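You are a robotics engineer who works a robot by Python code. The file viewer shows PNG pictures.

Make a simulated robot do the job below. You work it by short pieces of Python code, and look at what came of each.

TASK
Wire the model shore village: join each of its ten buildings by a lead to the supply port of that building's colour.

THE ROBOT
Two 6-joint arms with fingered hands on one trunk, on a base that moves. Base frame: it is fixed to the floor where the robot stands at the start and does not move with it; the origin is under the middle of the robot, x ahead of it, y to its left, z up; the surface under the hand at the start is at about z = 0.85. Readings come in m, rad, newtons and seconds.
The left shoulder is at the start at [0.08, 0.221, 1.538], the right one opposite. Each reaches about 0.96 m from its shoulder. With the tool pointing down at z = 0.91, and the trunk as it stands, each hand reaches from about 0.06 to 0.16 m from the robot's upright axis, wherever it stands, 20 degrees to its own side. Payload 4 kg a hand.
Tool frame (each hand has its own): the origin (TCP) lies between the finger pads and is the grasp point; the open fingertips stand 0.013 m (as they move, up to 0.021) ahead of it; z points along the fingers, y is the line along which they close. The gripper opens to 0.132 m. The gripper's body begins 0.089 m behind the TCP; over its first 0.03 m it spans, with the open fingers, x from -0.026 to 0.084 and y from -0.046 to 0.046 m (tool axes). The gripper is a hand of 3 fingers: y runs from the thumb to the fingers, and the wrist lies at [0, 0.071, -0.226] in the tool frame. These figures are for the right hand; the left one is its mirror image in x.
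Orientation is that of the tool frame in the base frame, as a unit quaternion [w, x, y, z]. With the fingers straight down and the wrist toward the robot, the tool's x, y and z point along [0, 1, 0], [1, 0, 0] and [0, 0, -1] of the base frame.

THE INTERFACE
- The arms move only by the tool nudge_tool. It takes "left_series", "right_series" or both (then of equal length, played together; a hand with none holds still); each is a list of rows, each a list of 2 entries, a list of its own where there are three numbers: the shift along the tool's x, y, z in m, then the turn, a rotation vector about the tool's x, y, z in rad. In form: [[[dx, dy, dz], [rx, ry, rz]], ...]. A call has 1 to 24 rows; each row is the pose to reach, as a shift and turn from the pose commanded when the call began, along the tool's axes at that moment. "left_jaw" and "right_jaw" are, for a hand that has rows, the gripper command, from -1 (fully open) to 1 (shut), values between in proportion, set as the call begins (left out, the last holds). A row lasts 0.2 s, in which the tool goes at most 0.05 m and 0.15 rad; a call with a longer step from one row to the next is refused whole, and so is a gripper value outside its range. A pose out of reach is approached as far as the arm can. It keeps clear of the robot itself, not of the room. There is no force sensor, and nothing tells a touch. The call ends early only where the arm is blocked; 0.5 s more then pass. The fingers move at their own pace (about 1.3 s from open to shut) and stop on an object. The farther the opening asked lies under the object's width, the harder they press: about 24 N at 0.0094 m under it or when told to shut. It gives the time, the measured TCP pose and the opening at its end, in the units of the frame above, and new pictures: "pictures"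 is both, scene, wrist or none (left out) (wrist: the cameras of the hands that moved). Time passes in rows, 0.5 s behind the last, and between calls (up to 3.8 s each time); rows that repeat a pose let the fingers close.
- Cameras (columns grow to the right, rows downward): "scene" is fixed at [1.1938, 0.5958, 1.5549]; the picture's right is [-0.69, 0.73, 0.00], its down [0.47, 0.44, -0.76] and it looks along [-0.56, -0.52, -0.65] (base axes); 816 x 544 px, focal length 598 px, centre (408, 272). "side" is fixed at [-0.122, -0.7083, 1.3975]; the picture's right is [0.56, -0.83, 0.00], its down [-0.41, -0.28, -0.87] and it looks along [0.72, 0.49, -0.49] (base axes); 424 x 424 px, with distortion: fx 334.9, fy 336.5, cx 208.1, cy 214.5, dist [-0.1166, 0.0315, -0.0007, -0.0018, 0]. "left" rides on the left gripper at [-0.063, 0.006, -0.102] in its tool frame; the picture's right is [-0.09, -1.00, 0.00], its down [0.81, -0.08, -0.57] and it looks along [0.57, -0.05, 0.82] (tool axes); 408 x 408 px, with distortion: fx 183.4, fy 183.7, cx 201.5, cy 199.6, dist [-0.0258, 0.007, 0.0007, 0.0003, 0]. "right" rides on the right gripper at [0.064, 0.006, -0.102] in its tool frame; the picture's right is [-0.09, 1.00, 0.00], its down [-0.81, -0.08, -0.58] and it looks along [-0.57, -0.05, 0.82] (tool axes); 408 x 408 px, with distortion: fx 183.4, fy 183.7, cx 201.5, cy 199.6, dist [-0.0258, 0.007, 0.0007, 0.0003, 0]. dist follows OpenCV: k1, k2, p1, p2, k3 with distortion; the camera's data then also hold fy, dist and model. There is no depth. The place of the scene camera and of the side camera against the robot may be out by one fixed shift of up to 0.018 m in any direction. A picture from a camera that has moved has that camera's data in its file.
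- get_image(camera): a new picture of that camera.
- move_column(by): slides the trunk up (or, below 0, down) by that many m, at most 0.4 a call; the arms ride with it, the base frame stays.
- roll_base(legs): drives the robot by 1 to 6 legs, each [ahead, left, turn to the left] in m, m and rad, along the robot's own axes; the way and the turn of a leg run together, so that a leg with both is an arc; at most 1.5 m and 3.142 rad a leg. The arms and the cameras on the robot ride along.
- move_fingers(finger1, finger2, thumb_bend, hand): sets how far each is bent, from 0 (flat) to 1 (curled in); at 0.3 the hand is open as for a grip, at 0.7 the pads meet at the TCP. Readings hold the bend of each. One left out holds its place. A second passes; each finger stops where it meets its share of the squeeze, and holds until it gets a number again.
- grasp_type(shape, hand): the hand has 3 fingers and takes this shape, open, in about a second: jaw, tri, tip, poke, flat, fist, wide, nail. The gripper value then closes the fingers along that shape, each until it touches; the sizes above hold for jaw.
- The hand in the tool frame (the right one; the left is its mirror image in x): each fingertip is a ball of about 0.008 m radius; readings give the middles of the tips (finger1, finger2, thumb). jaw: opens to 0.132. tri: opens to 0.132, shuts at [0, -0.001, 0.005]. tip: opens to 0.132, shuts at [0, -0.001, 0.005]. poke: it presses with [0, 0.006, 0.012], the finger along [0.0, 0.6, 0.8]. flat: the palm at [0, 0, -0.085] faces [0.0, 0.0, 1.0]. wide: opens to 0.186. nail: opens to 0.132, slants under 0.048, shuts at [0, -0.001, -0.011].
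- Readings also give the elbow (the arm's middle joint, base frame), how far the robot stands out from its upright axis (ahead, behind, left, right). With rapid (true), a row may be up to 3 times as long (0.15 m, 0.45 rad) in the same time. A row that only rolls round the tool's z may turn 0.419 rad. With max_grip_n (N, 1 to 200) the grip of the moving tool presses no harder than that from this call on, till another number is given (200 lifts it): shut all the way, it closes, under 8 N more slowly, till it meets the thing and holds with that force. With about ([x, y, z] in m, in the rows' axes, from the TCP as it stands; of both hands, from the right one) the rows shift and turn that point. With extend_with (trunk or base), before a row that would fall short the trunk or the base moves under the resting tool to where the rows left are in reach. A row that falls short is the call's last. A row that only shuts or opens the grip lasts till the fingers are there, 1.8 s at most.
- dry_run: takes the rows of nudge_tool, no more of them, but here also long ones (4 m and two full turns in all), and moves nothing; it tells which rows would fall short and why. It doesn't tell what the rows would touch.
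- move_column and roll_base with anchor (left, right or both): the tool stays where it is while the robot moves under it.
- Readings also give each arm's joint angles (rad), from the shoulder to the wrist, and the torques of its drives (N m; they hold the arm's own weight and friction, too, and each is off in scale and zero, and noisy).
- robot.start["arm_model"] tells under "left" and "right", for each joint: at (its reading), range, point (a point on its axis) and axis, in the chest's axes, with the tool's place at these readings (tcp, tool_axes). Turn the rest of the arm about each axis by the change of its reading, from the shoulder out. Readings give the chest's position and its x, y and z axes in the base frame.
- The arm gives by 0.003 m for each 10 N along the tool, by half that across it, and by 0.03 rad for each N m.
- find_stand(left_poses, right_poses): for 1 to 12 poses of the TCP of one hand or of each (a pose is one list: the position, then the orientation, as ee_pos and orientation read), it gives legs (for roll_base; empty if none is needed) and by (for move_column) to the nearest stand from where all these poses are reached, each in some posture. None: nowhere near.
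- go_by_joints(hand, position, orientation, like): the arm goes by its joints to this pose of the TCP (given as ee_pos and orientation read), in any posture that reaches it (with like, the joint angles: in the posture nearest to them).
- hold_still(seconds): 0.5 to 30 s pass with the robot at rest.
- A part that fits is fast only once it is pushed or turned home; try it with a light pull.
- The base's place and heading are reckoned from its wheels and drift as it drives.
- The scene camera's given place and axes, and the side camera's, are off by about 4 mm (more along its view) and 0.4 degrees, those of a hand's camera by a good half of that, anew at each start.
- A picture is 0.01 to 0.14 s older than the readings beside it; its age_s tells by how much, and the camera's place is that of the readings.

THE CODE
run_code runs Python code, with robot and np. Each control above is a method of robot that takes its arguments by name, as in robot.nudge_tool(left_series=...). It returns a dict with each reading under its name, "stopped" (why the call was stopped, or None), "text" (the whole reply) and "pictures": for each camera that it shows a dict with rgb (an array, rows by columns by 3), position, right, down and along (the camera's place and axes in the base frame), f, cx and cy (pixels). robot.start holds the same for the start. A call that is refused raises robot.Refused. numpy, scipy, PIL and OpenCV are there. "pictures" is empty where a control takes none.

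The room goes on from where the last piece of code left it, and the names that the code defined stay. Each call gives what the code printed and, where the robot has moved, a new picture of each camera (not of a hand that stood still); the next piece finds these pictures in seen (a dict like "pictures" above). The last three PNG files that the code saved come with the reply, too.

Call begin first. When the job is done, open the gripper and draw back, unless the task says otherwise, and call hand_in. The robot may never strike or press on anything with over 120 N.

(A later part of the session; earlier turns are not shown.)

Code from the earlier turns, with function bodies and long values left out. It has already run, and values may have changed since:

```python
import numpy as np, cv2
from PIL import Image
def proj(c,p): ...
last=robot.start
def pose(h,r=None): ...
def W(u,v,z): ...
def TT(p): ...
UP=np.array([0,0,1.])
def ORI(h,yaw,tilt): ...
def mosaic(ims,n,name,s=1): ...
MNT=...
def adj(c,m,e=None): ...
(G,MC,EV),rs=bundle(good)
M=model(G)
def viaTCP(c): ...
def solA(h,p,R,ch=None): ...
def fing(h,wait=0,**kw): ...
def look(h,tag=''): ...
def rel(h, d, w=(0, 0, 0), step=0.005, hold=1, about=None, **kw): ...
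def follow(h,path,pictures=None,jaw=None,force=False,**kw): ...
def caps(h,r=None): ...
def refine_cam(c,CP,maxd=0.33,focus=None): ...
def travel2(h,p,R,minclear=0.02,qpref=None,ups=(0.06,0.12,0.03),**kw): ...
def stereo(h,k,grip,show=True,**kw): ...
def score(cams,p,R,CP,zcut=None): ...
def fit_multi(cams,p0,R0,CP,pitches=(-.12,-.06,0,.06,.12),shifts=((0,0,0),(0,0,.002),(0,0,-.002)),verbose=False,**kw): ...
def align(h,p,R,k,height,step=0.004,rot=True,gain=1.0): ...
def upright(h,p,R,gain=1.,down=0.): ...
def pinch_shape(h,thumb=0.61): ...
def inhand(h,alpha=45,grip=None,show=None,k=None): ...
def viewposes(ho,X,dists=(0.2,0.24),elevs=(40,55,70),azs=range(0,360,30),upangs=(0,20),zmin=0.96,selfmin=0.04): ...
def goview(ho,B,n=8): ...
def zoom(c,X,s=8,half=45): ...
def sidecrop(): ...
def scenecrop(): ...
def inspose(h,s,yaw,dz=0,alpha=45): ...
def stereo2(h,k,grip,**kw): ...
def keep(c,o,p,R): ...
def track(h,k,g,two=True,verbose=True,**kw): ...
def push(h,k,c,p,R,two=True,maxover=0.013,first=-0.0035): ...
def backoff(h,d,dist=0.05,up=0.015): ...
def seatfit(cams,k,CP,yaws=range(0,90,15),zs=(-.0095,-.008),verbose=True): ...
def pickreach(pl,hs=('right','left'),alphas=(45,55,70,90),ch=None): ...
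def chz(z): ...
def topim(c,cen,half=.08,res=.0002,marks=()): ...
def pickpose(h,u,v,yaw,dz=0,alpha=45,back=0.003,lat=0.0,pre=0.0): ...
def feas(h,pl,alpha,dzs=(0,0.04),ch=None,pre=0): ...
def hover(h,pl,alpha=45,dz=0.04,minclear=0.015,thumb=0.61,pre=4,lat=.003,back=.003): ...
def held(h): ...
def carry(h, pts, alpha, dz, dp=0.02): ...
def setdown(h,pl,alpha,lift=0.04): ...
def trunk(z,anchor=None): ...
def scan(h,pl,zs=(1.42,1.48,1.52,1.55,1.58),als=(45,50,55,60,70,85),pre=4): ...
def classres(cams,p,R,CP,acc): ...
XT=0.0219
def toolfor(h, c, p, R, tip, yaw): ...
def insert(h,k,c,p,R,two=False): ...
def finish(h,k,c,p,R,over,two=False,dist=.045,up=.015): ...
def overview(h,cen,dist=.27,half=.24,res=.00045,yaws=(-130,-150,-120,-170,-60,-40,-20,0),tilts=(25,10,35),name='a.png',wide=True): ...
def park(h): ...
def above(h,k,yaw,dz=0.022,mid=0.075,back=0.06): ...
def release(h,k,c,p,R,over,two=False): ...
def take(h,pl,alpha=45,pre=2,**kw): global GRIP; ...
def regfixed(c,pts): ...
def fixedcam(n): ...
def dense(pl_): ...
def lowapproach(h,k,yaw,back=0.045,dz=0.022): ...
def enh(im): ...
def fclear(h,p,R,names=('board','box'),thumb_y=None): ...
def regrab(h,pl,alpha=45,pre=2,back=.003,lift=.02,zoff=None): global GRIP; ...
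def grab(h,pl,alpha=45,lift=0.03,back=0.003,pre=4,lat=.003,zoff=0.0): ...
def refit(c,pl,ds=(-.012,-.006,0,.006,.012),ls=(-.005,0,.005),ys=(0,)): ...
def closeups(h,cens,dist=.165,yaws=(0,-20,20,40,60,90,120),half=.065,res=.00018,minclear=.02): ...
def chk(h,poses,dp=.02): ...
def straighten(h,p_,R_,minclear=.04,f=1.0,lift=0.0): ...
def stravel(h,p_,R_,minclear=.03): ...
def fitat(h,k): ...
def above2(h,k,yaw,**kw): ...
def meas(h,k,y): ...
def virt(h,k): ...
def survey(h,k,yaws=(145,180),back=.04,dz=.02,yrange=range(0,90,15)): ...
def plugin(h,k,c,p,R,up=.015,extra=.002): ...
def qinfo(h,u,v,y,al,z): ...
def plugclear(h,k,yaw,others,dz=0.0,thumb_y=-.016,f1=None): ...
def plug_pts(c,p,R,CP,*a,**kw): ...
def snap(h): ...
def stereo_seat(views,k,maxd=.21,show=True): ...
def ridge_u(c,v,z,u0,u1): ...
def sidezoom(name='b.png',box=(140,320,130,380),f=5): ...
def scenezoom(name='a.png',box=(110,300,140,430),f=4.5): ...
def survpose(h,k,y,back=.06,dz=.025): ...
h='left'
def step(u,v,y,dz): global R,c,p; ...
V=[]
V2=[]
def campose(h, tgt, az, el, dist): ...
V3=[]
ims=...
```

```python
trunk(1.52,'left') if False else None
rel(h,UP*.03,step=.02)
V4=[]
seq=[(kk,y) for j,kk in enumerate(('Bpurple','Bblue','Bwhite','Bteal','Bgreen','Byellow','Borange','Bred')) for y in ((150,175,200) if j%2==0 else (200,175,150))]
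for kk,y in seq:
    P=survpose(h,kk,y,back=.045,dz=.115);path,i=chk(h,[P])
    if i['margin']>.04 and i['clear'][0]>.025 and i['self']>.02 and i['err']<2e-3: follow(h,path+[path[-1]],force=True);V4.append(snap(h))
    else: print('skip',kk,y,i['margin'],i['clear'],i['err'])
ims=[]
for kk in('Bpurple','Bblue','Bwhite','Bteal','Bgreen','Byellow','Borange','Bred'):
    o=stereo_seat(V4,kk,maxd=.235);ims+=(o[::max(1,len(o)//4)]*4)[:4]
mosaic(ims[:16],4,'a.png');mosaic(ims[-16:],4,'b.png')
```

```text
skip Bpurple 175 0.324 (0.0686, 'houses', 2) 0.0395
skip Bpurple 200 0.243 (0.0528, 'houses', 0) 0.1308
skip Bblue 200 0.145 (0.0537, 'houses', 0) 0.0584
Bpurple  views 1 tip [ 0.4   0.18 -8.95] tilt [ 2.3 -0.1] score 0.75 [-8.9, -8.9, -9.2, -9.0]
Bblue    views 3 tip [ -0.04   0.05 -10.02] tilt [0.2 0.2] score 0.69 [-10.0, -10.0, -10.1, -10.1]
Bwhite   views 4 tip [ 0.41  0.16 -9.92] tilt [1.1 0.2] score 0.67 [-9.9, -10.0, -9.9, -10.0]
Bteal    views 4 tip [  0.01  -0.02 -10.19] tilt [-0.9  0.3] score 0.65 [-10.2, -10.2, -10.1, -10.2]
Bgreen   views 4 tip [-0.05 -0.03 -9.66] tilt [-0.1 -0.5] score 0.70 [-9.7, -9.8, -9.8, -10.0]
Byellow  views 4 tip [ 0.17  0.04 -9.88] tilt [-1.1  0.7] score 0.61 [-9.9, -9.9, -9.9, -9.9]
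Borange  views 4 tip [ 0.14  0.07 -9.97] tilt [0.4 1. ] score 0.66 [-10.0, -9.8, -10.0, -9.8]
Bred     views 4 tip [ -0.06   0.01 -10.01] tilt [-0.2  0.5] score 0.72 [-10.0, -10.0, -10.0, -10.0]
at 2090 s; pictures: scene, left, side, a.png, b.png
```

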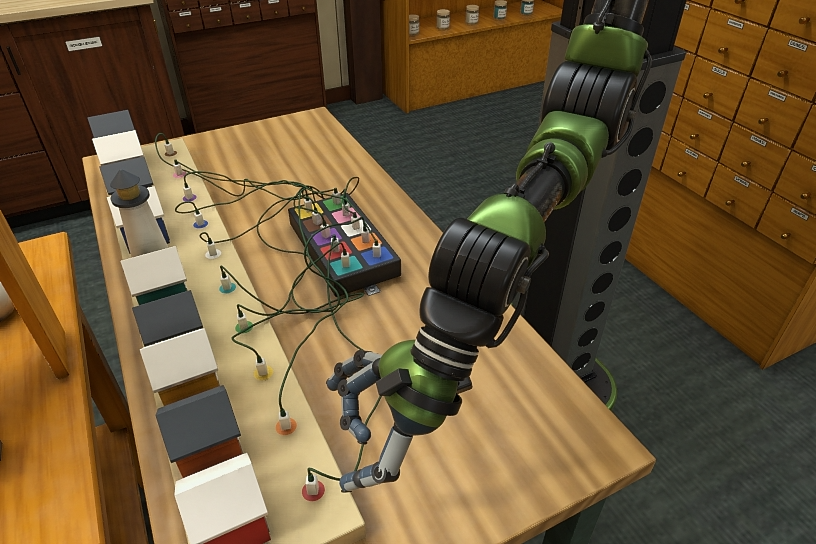

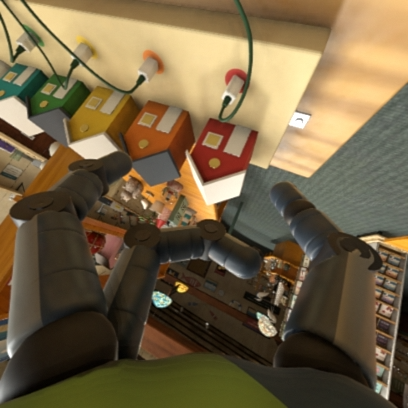

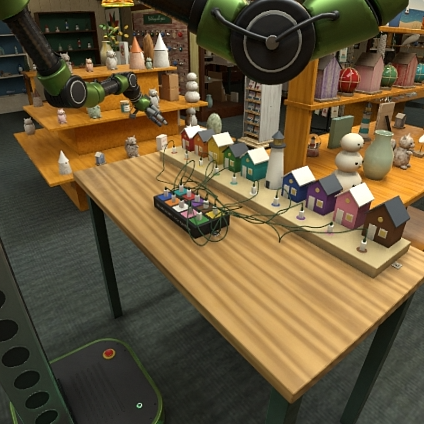

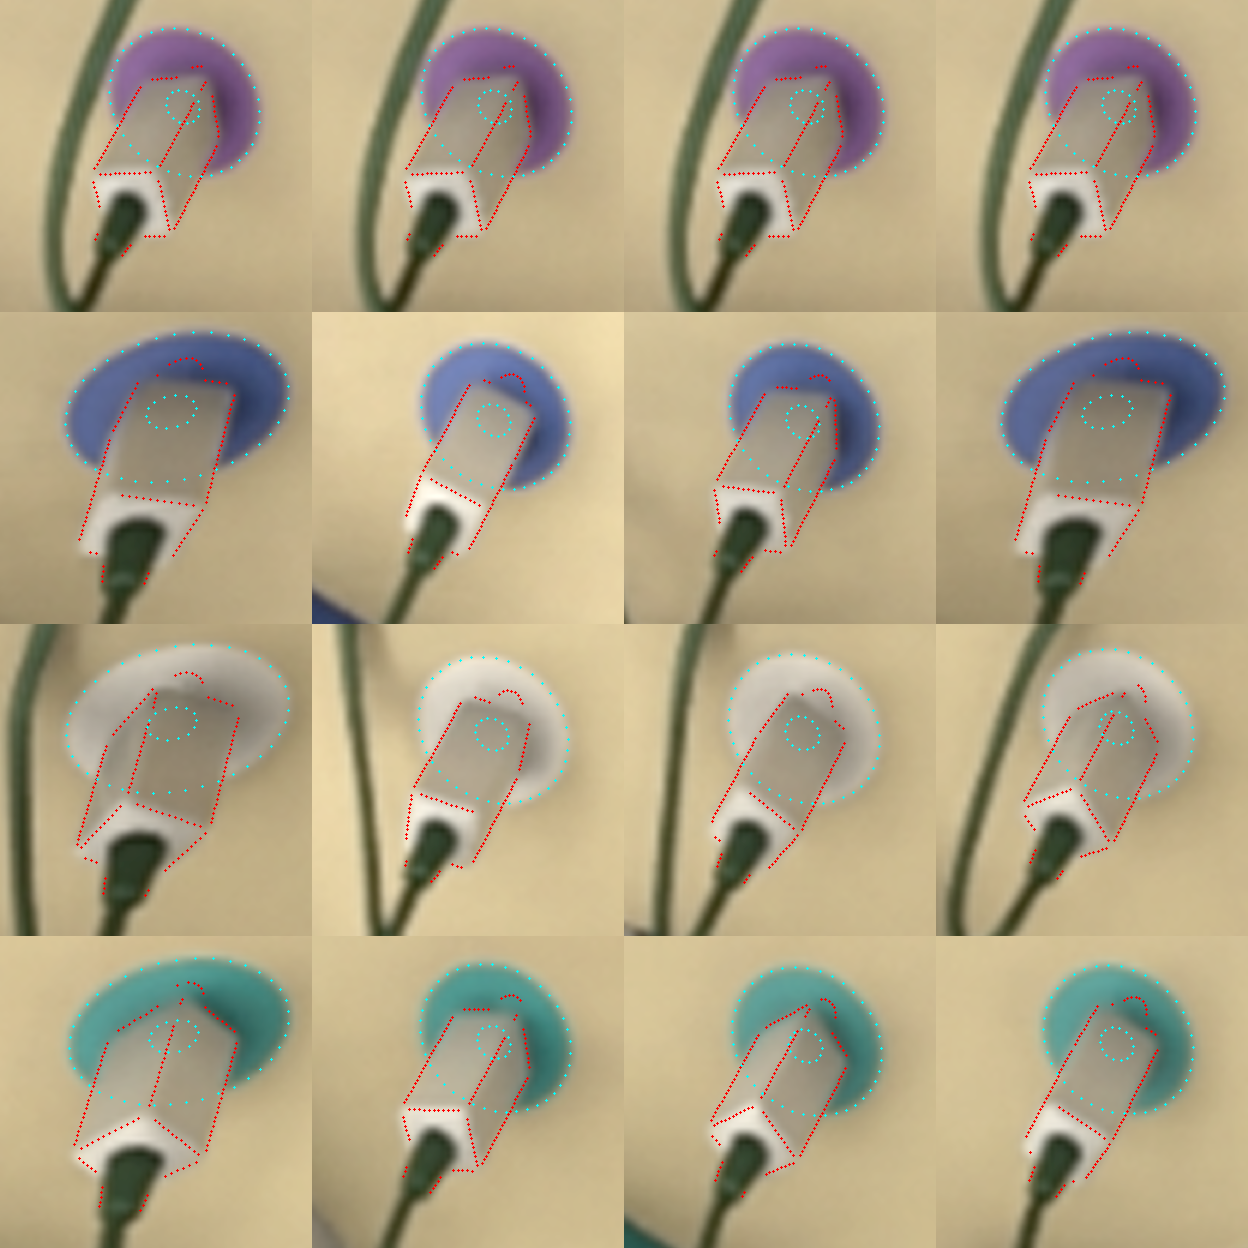

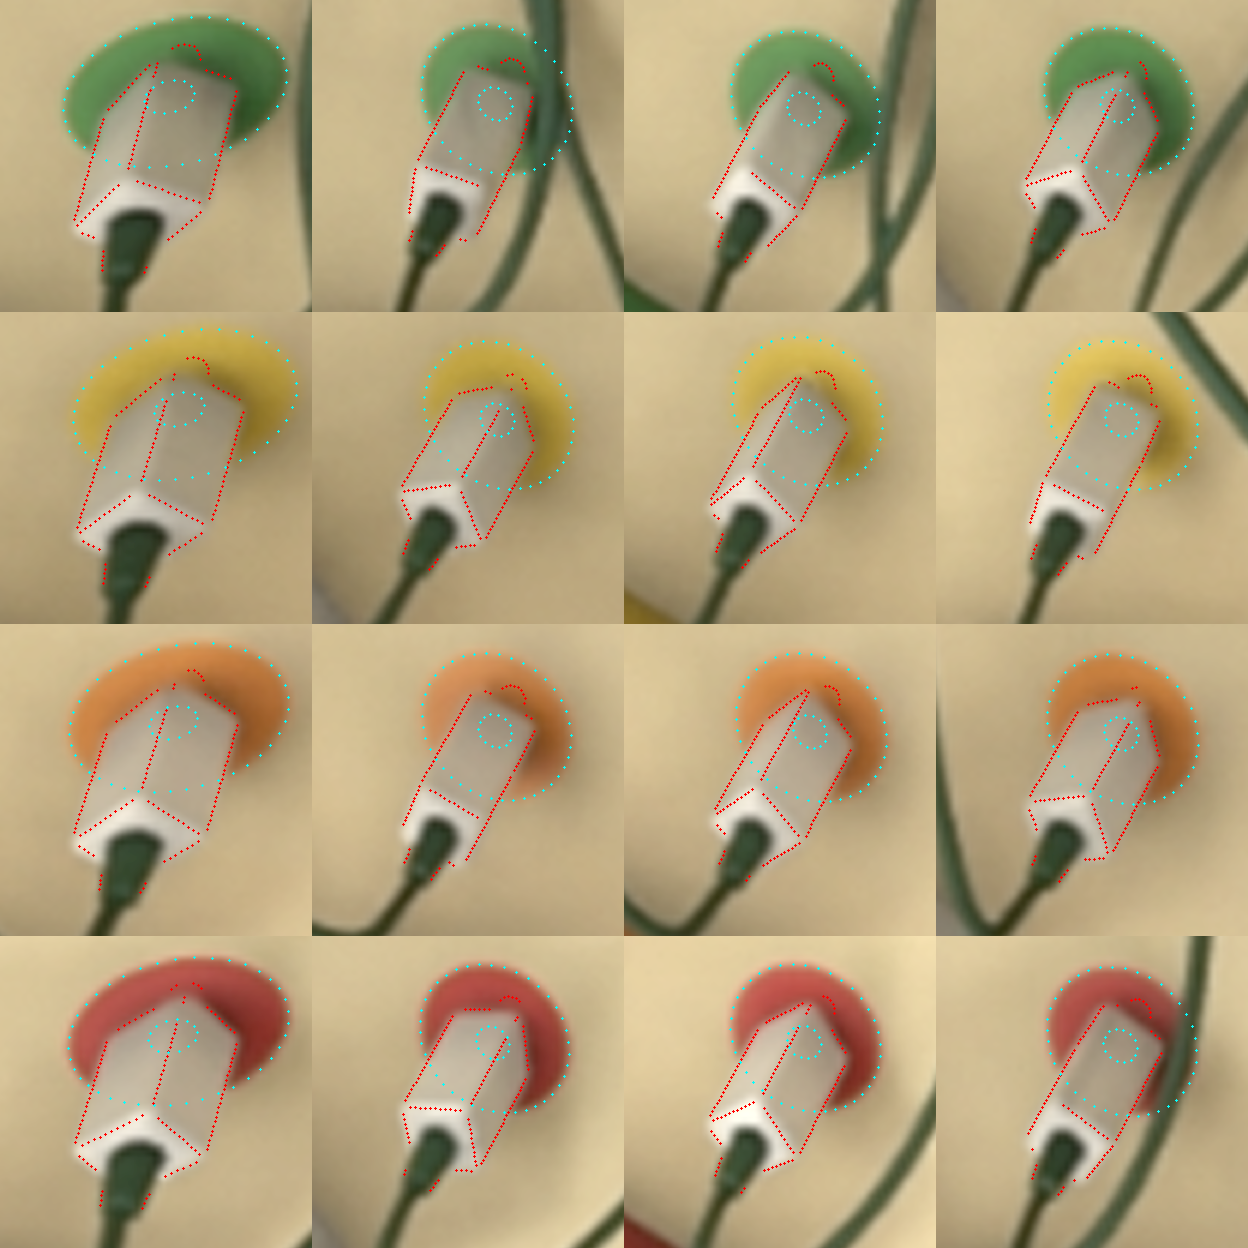

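```python
path,i=chk(h,[(pose(h)[0]+W(-.08,-.05,.08),pose(h)[1])]);follow(h,path+[path[-1]],force=True)
h='right';fing(h,finger1=.42,thumb_bend=.42)
P=survpose(h,'Bbrown',170,back=.10,dz=.2);travel2(h,*P,minclear=.05,qpref=solA(h,*P))
V5=[]
seq=[(kk,y) for j,kk in enumerate(('Bbrown','Bpink','Bpurple','Bblue')) for y in ((155,180,205) if j%2==0 else (205,180,155))]
for kk,y in seq:
    P=survpose(h,kk,y,back=.045,dz=.115);path,i=chk(h,[P])
    if i['margin']>.04 and i['clear'][0]>.025 and i['self']>.02 and i['err']<2e-3: follow(h,path+[path[-1]],force=True);V5.append(snap(h))
    else: print('skip',kk,y,i['margin'],i['clear'],i['err'])
ims=[]
for kk in('Bbrown','Bpink','Bpurple','Bblue'):
    o=stereo_seat(V5,kk,maxd=.235);ims+=(o[::max(1,len(o)//4)]*4)[:4]
mosaic(ims[:16],4,'a.png')
```

```text
Bbrown   views 3 tip [ 0.4   0.1  -9.07] tilt [ 0.1 -0.3] score 0.79 [-9.1, -9.1, -9.1, -9.1]
Bpink    views 4 tip [-0.4  -0.03 -9.62] tilt [-1.4  1.2] score 0.69 [-9.6, -9.8, -9.8, -9.4]
Bpurple  views 3 tip [ 0.03  0.24 -9.22] tilt [0.8 0.6] score 0.79 [-9.2, -9.3, -9.3, -9.3]
Bblue    views 3 tip [ 0.09  0.04 -9.85] tilt [ 0.1 -0. ] score 0.77 [-9.8, -9.8, -9.8, -9.8]
at 2121 s; pictures: scene, right, left, side, a.png
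```

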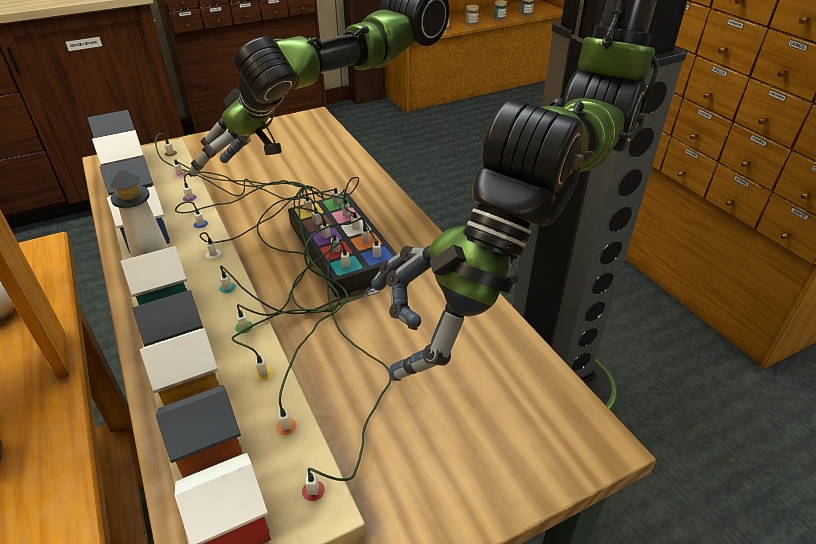

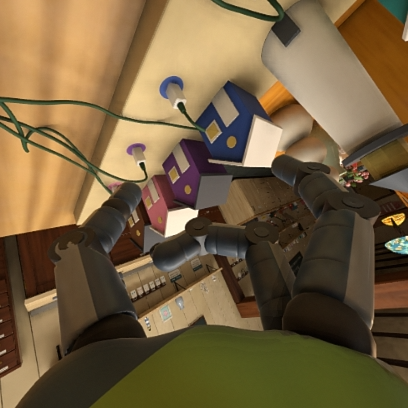

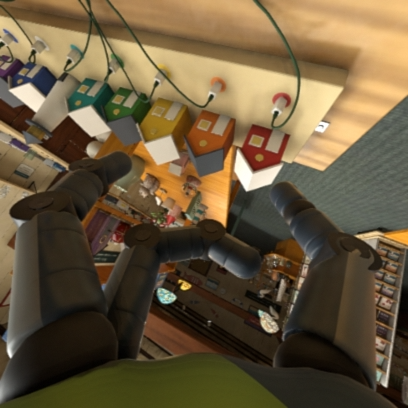

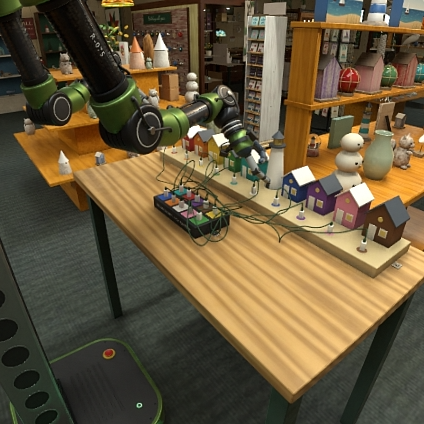

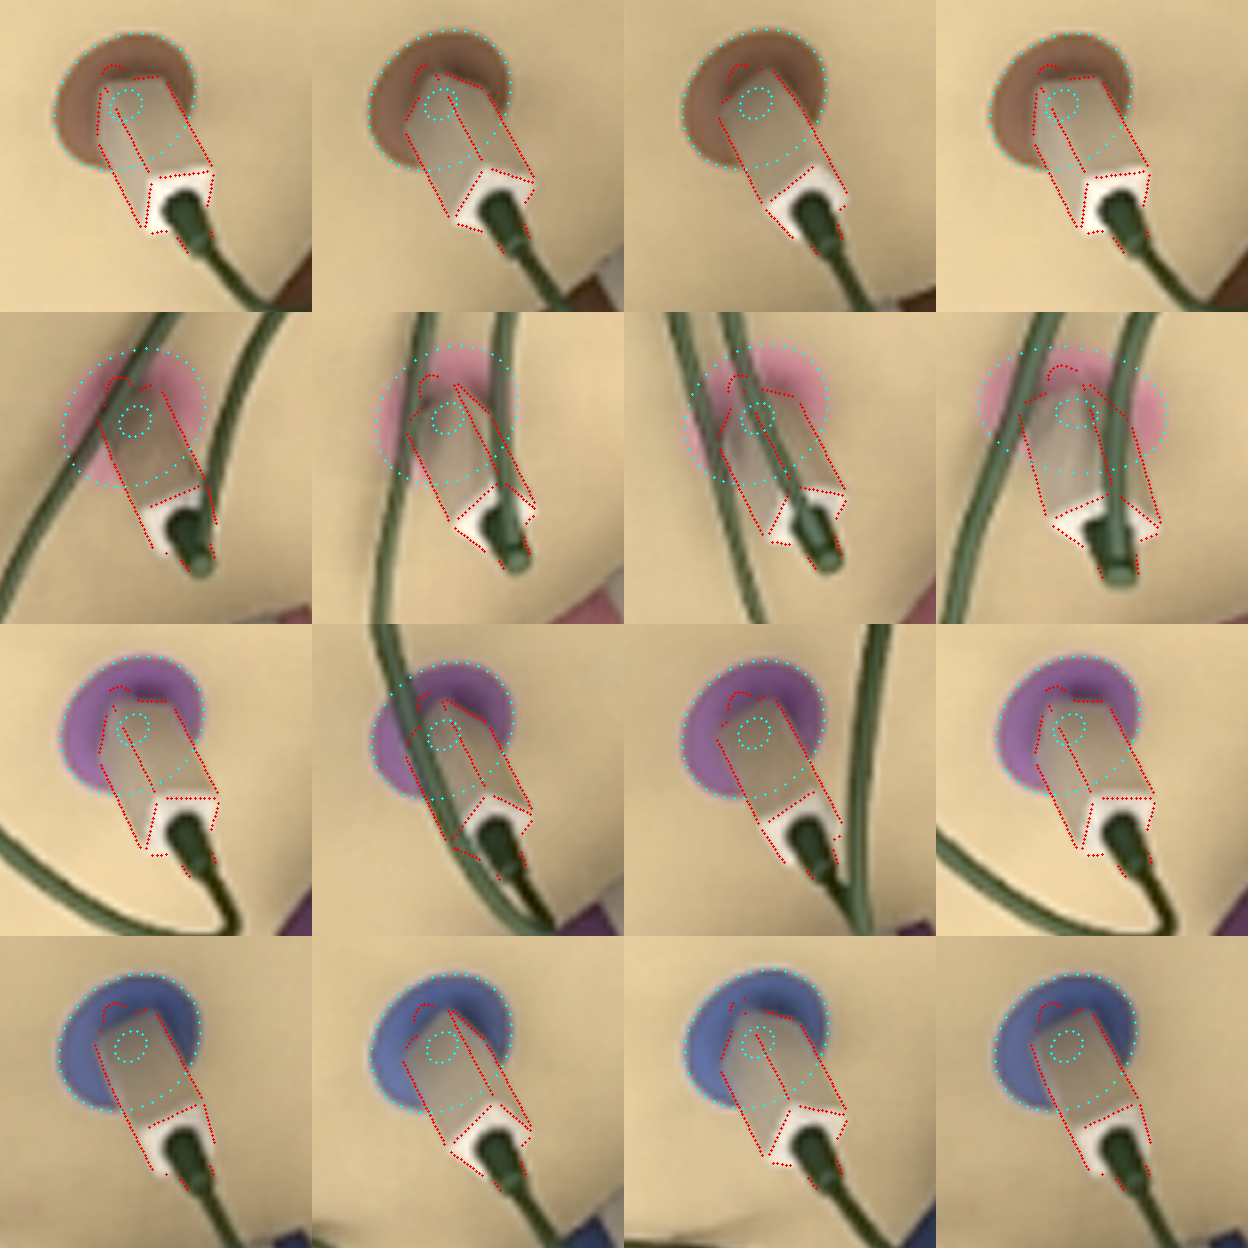

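```python
def fork_to(h,k,y,hi=.10):
    fing(h,finger1=.62,thumb_bend=.63)
    path,i=chk(h,[survpose(h,k,y,back=.045,dz=hi),survpose(h,k,y,back=.035,dz=.026),survpose(h,k,y,back=.008,dz=.022)],dp=.015);print(i['margin'],i['clear'])
    assert i['margin']>.04 and i['clear'][0]>.015 and i['self']>.02
    follow(h,path+[path[-1]],force=True)
    c,p,R=virt(h,k);align(h,p,R,k,.0105);c,p,R=virt(h,k)
    if np.linalg.norm((p+R[:,0]*XT-M[k])[:2])>.0008: align(h,p,R,k,.0105,rot=False,gain=.8);c,p,R=virt(h,k)
    Image.fromarray(cv2.resize(c['rgb'][110:250,134:274],None,fx=5,fy=5,interpolation=cv2.INTER_CUBIC)).save('a.png')
rel(h,UP*.02,step=.02)
k='Bbrown';fork_to(h,k,185,hi=.125);sidezoom('b.png',box=(190,290,300,420),f=8)
```

```text
0.213 (0.0246, 'board', 2)
virtual tip [-5.4  3.  11. ] [-1.2  2.9] tq [18.68  5.94 -0.53  0.7 ]
virtual tip [ 0.   0.1 10.5] [-0. -0.] tq [18.79  5.5  -0.55  0.87]
at 2132 s; pictures: scene, right, side, a.png, b.png
```

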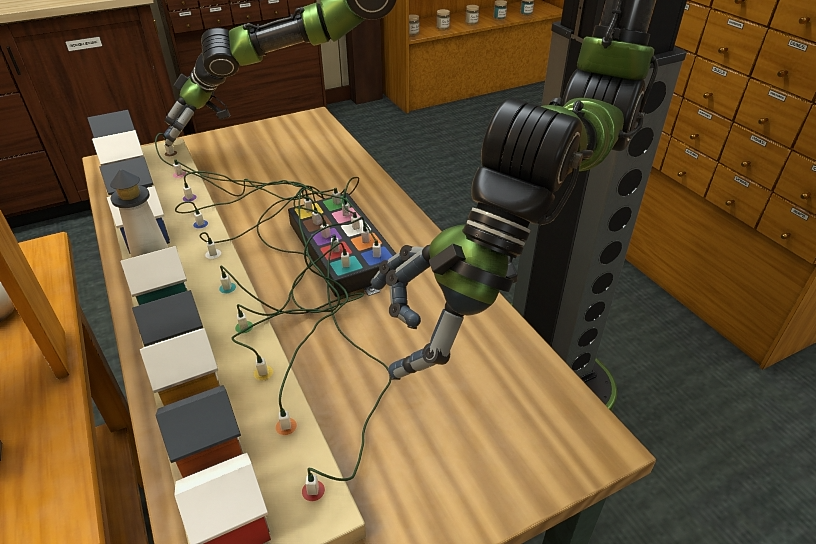

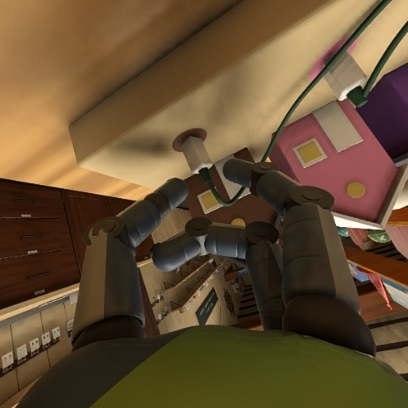

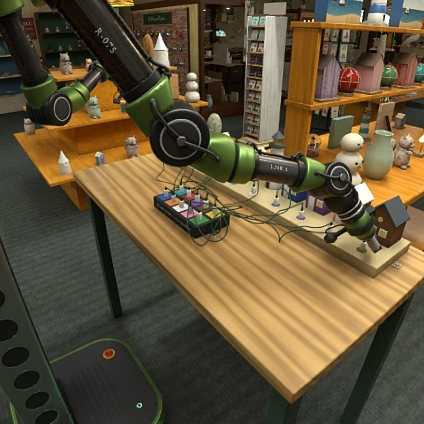

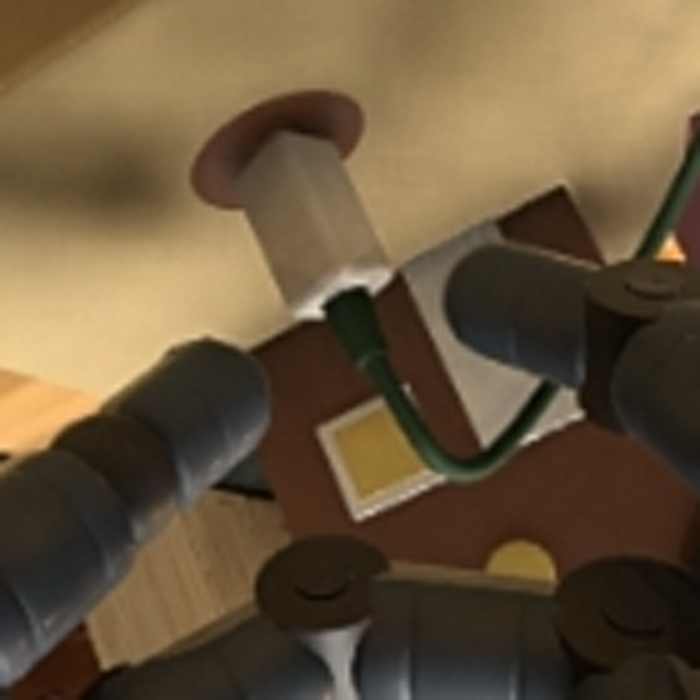

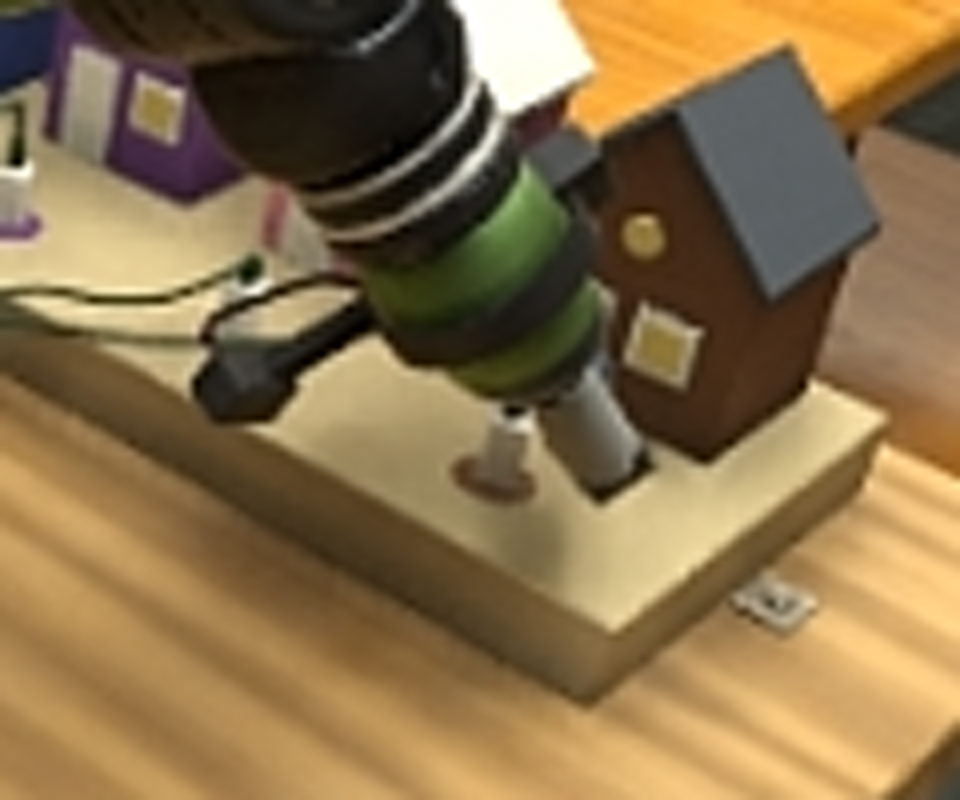

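```python
def padpos(h,k):
    c=refine_cam(look(h),caps(h),focus=k)[0];tp,tR=pose(h);tpc=c['position']-(adj(viaTCP(c),MC[h])['position']-tp)
    T=np.array(last[h+'_fingertips']);a,b=[tpc+tR@T[i]-M[k] for i in(0,2)];return c,a,b
c,a,b=padpos(h,k);print(TT(a)*1000,TT(b)*1000,TT((a+b)/2)*1000)
fing(h,finger1=.69,thumb_bend=.695,wait=.5);c,a,b=padpos(h,k);print(TT(a)*1000,TT(b)*1000,TT((a+b)/2)*1000)
Image.fromarray(cv2.resize(c['rgb'][110:250,134:274],None,fx=5,fy=5,interpolation=cv2.INTER_CUBIC)).save('a.png')
```

```text
[-1.2212 20.1419 34.7476] [ -4.0015 -22.8301  31.0905] [-2.6113 -1.3441 32.9191]
[-4.5221  9.7195 31.8918] [ -1.7883 -14.9135  34.4272] [-3.1552 -2.597  33.1595]
at 2134 s; pictures: scene, right, side, a.png
```

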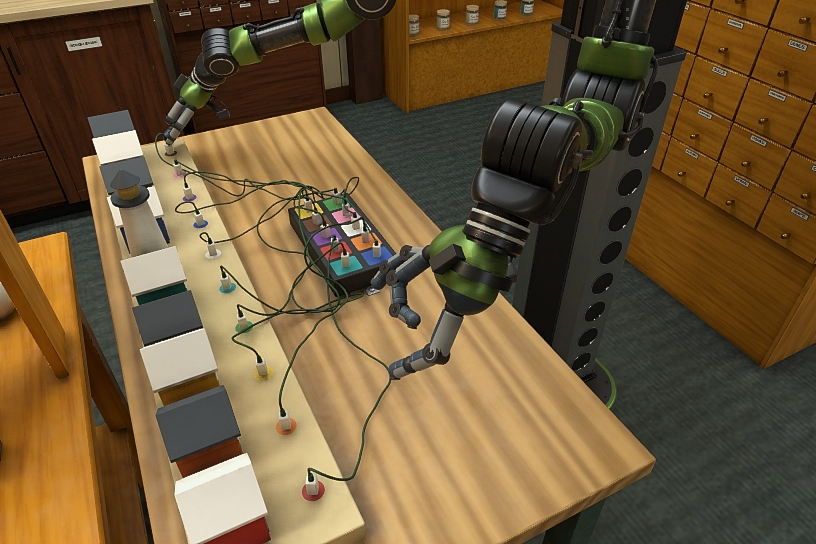

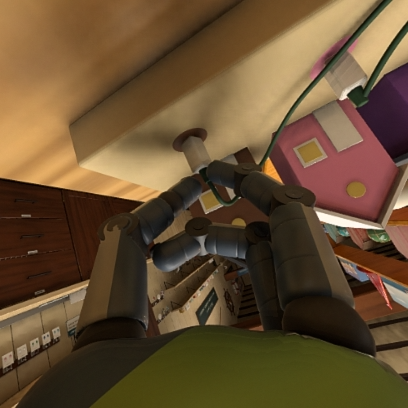

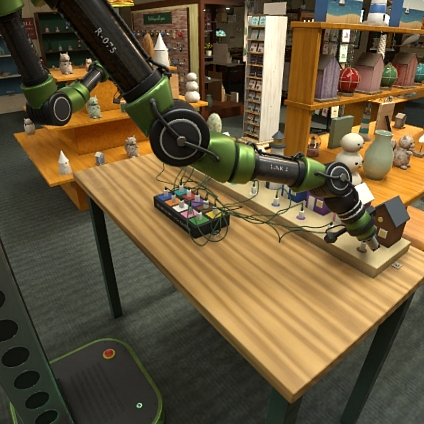

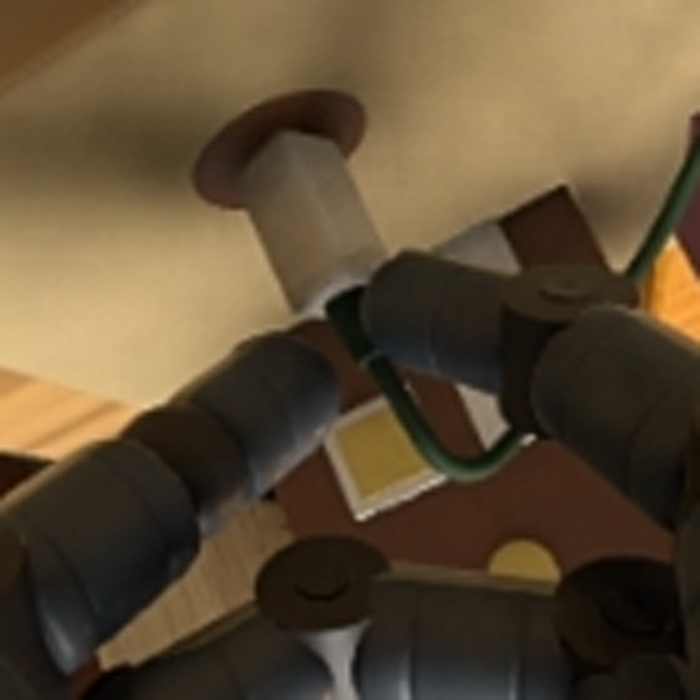

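```python
def fork_press(h,k,total=.011):
    c,a,b=padpos(h,k);m=(a+b)/2;m[2]=0;dd=pose(h)[1][:,2].copy();dd[2]=0;dd/=np.linalg.norm(dd)
    rel(h,-m-dd*.0008,step=.002,hold=2);fing(h,finger1=.70,thumb_bend=.705,wait=.5)
    c,a,b=padpos(h,k);print('pads',(TT(a)*1000).round(1),(TT(b)*1000).round(1),np.array(last[h+'_joint torques'])[[1,3,4,5]]);ims=[c]
    z=(a[2]+b[2])/2-.0305;tot=0
    for s in(z+.003,.004,total-.007):
        rel(h,-UP*s,step=.002,hold=2);tot+=s;c,a,b=padpos(h,k);print('pads',(TT(a)*1000).round(1),(TT(b)*1000).round(1),np.array(last[h+'_joint torques'])[[1,3,4,5]]);ims.append(c)
        if min(a[2],b[2])<.0235: print('slid down the side');break
    rel(h,UP*(tot+.001),step=.003);fing(h,finger1=.62,thumb_bend=.63)
    mosaic([cv2.resize(c['rgb'][115:225,150:260],None,fx=5,fy=5,interpolation=cv2.INTER_CUBIC) for c in ims],2,'a.png');return dd
dd=fork_press(h,k,total=.009)
```

```text
pads [-2.9  9.  31.8] [  0.8 -10.2  34.7] [18.89  5.59 -0.55  0.81]
pads [-0.9  9.4 29.3] [  1.6 -11.4  31.3] [15.63  2.74 -0.78  0.07]
pads [-2.3  8.6 28.3] [  1.3 -11.8  31.1] [11.93  0.58 -0.68 -0.39]
pads [-2.4  9.8 29.5] [  0.9 -10.8  32.1] [12.23 -0.04 -0.38 -0.27]
at 2143 s; pictures: scene, right, side, a.png
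```

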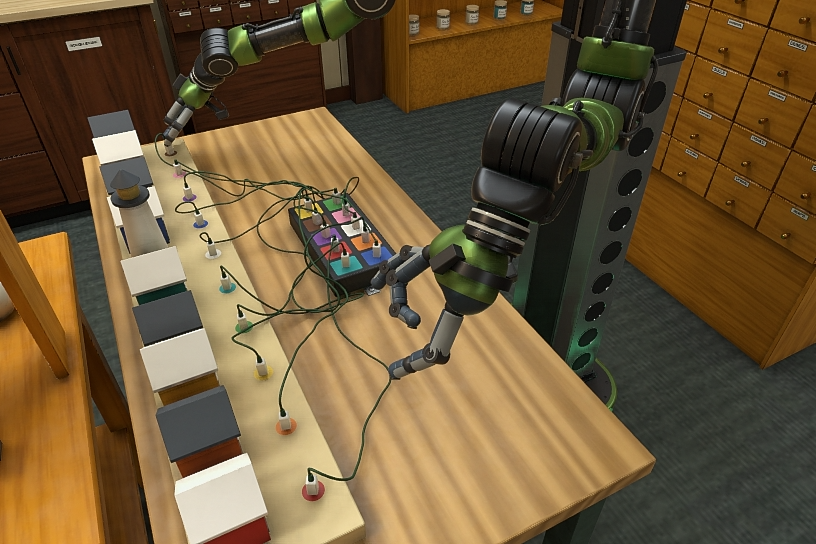

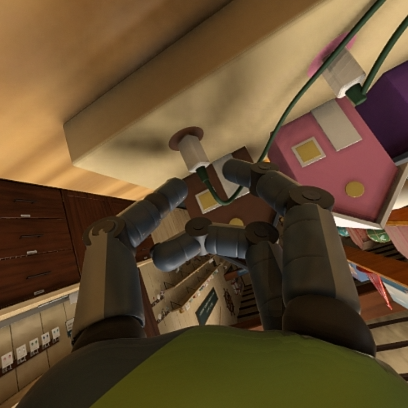

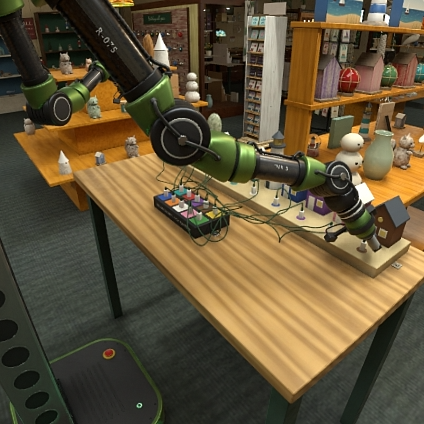

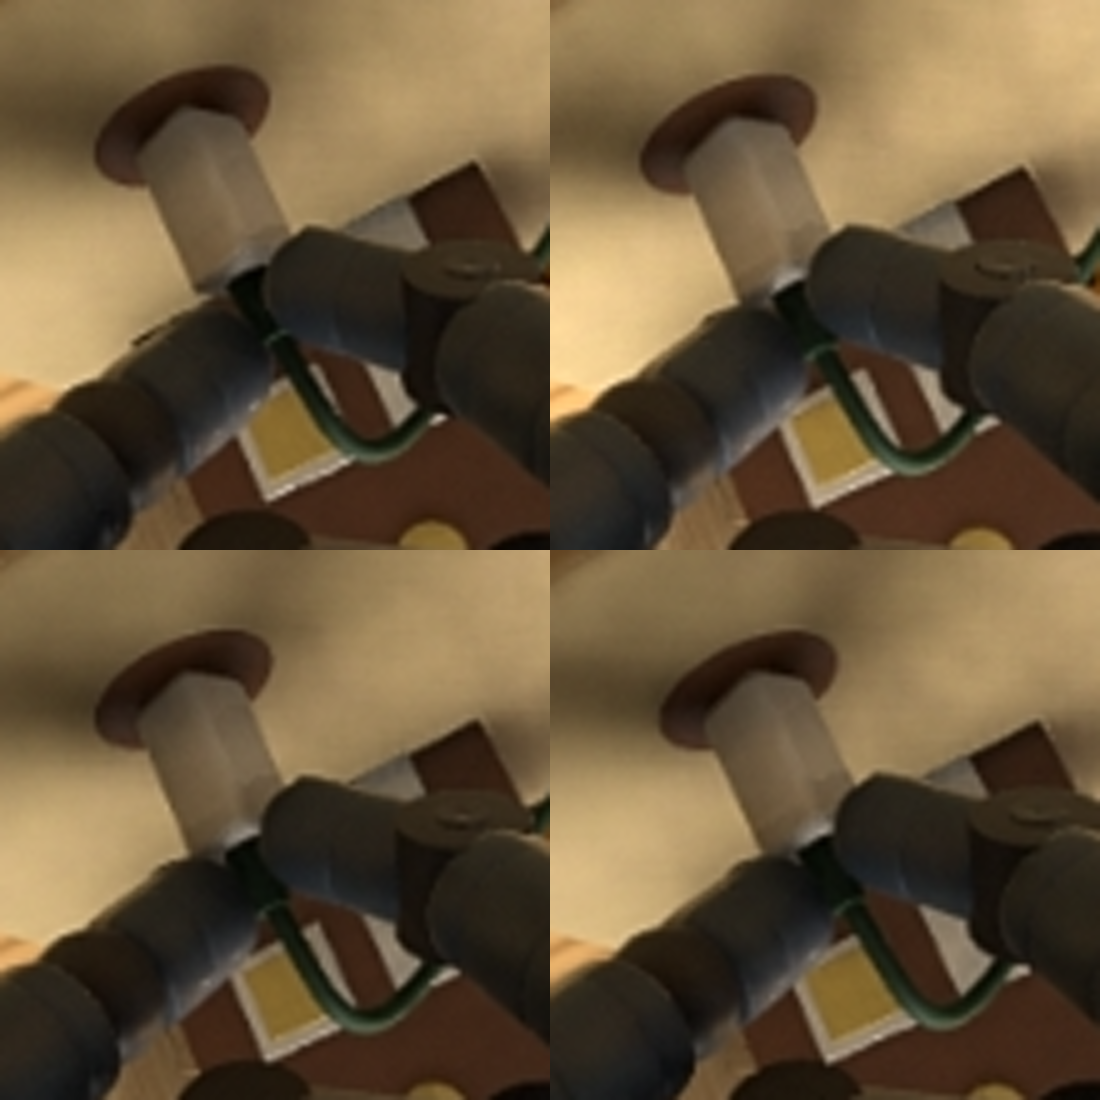

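```python
def resurvey(h,k,ys=(205,180,155),back=.045,dz=.115):
    fing(h,finger1=.42,thumb_bend=.42);Vv=[]
    for y in ys:
        P=survpose(h,k,y,back=back,dz=dz);path,i=chk(h,[P])
        if i['margin']>.04 and i['clear'][0]>.025 and i['self']>.02 and i['err']<2e-3: follow(h,path+[path[-1]],force=True);Vv.append(snap(h))
    return stereo_seat(Vv,k,maxd=.235),Vv
rel(h,-dd*.035+UP*.01,step=.01);rel(h,UP*.08-dd*.01,step=.02)
o,Vv=resurvey(h,k);mosaic(o[:3],3,'a.png')
```

```text
Bbrown   views 3 tip [ 0.24  0.02 -9.64] tilt [-1.2 -0.8] score 0.78 [-9.6, -9.7, -9.5, -9.6]
at 2151 s; pictures: scene, right, side, a.png
```

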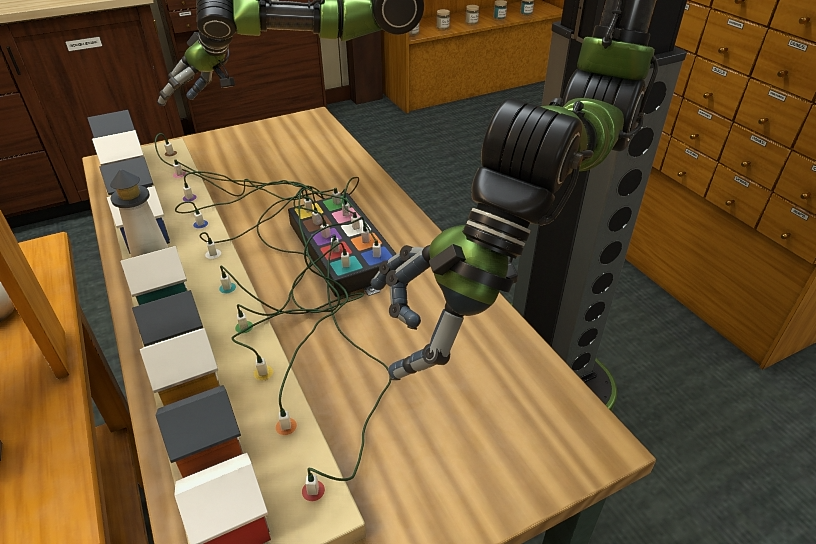

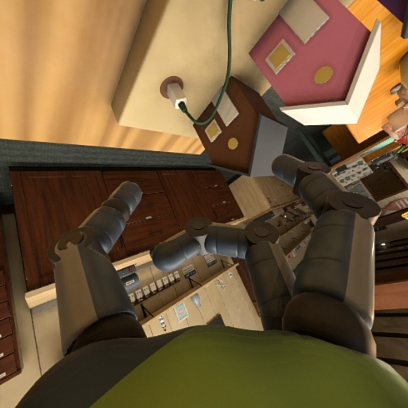

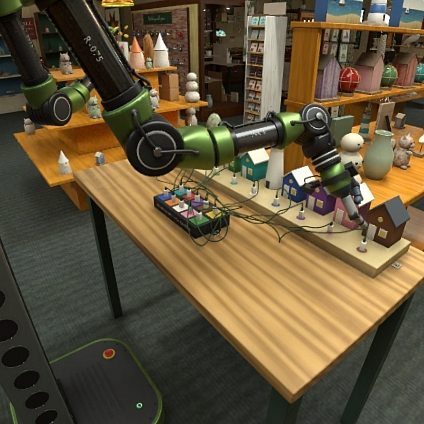

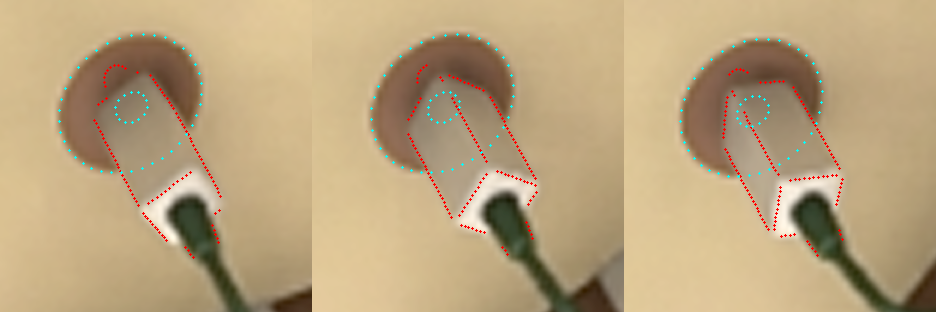

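```python
k='Bpurple'
o,Vv=resurvey(h,k,ys=(160,185,215))
mosaic([cv2.resize(c['rgb'][0:240,60:300],None,fx=2.6,fy=2.6,interpolation=cv2.INTER_CUBIC) for c in (Vv[0],Vv[2])],2,'a.png');scenezoom('b.png',box=(120,250,140,330),f=6)
```

```text
Bpurple  views 3 tip [ 0.03 -0.07 -9.63] tilt [0.1 0. ] score 0.74 [-9.6, -9.7, -9.7, -9.8]
at 2158 s; pictures: scene, right, side, a.png, b.png
```

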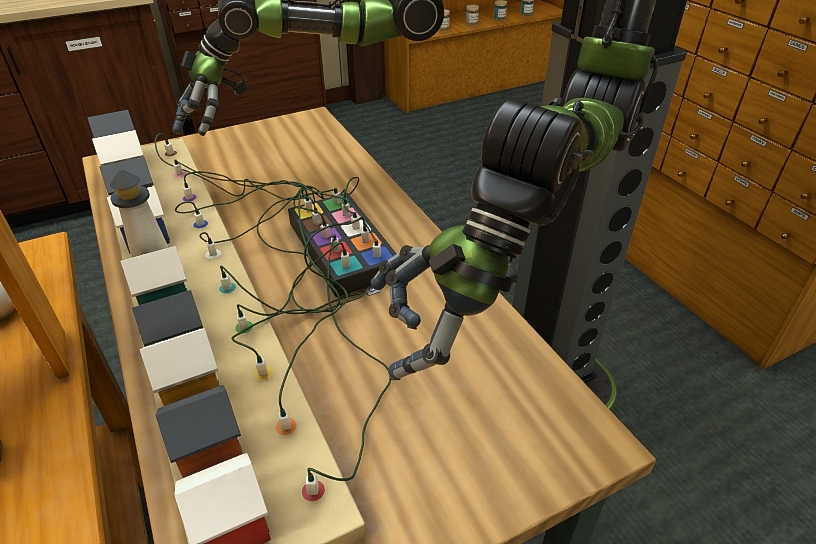

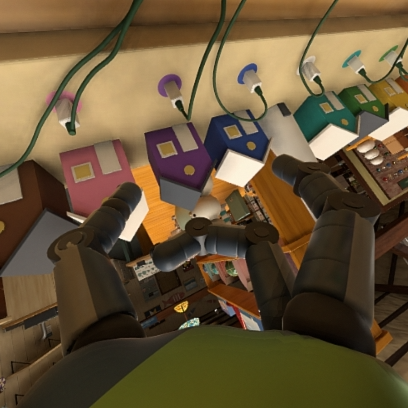

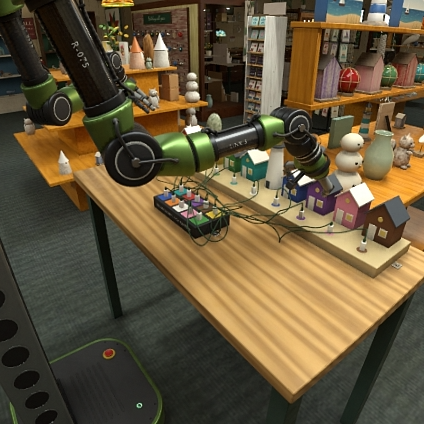

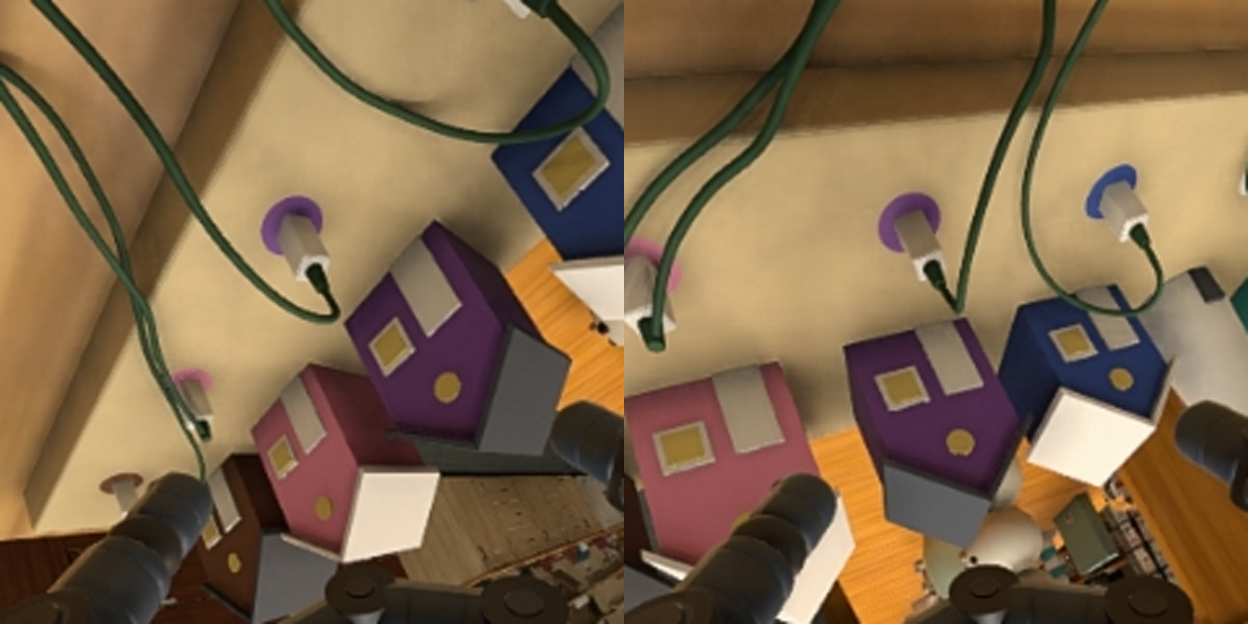

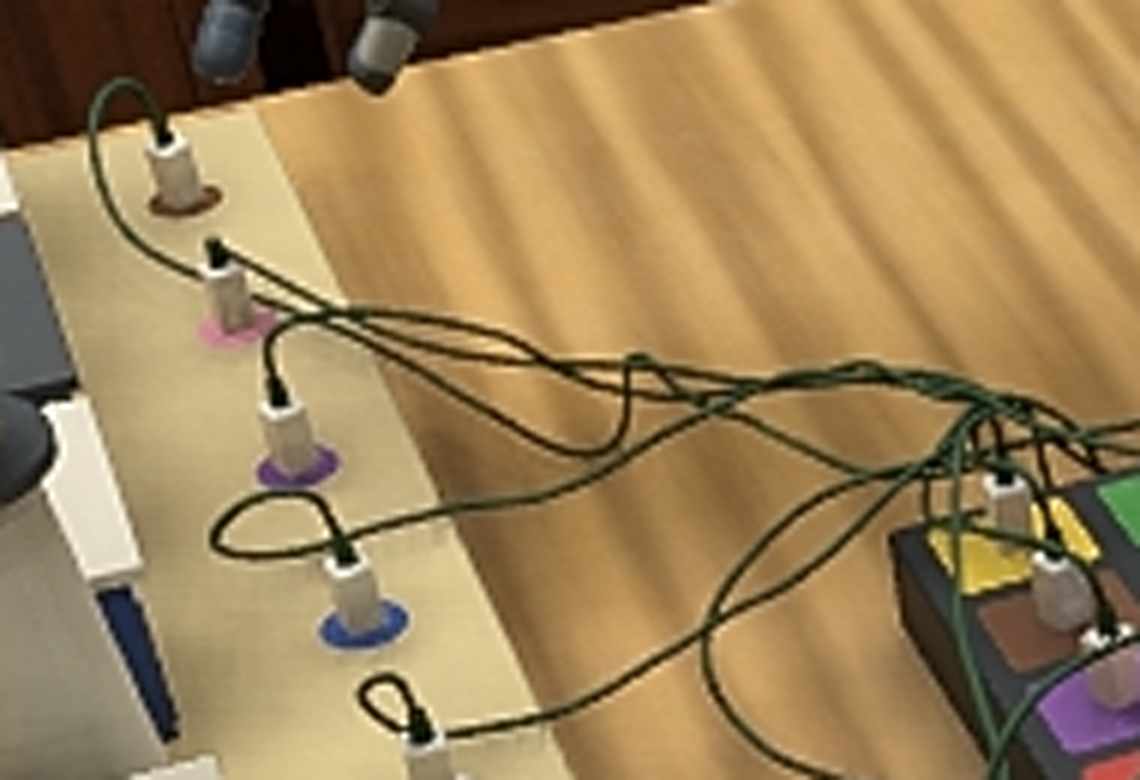

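```python
o=stereo_seat(Vv+V5+V4,'Bpurple',maxd=.235)
rel(h,UP*.06-W(.05,0,0),step=.03);park('right')
def around(c,X,half=45,f=6):
    x,y=np.round(proj(c,X[None])[0]).astype(int) if np.ndim(proj(c,X[None]))>1 else np.round(proj(c,X)).astype(int)
    im=cv2.copyMakeBorder(c['rgb'],half,half,half,half,cv2.BORDER_CONSTANT)[y:y+2*half,x:x+2*half]
    return cv2.rotate(cv2.resize(enh(im) if im.mean()<70 else im,None,fx=f,fy=f,interpolation=cv2.INTER_CUBIC),cv2.ROTATE_180)
X=M['Ppink']+UP*.035
mosaic([around(c,X,50,4.2) for c in (V[4],V[5],V[6],V[7],V[8],V2[0])],3,'a.png')
```

```text
Bpurple  views 7 tip [ 0.19  0.06 -9.56] tilt [0.7 0.3] score 0.75 [-9.6, -9.5, -9.7, -9.4]
at 2167 s; pictures: scene, right, side, a.png
```

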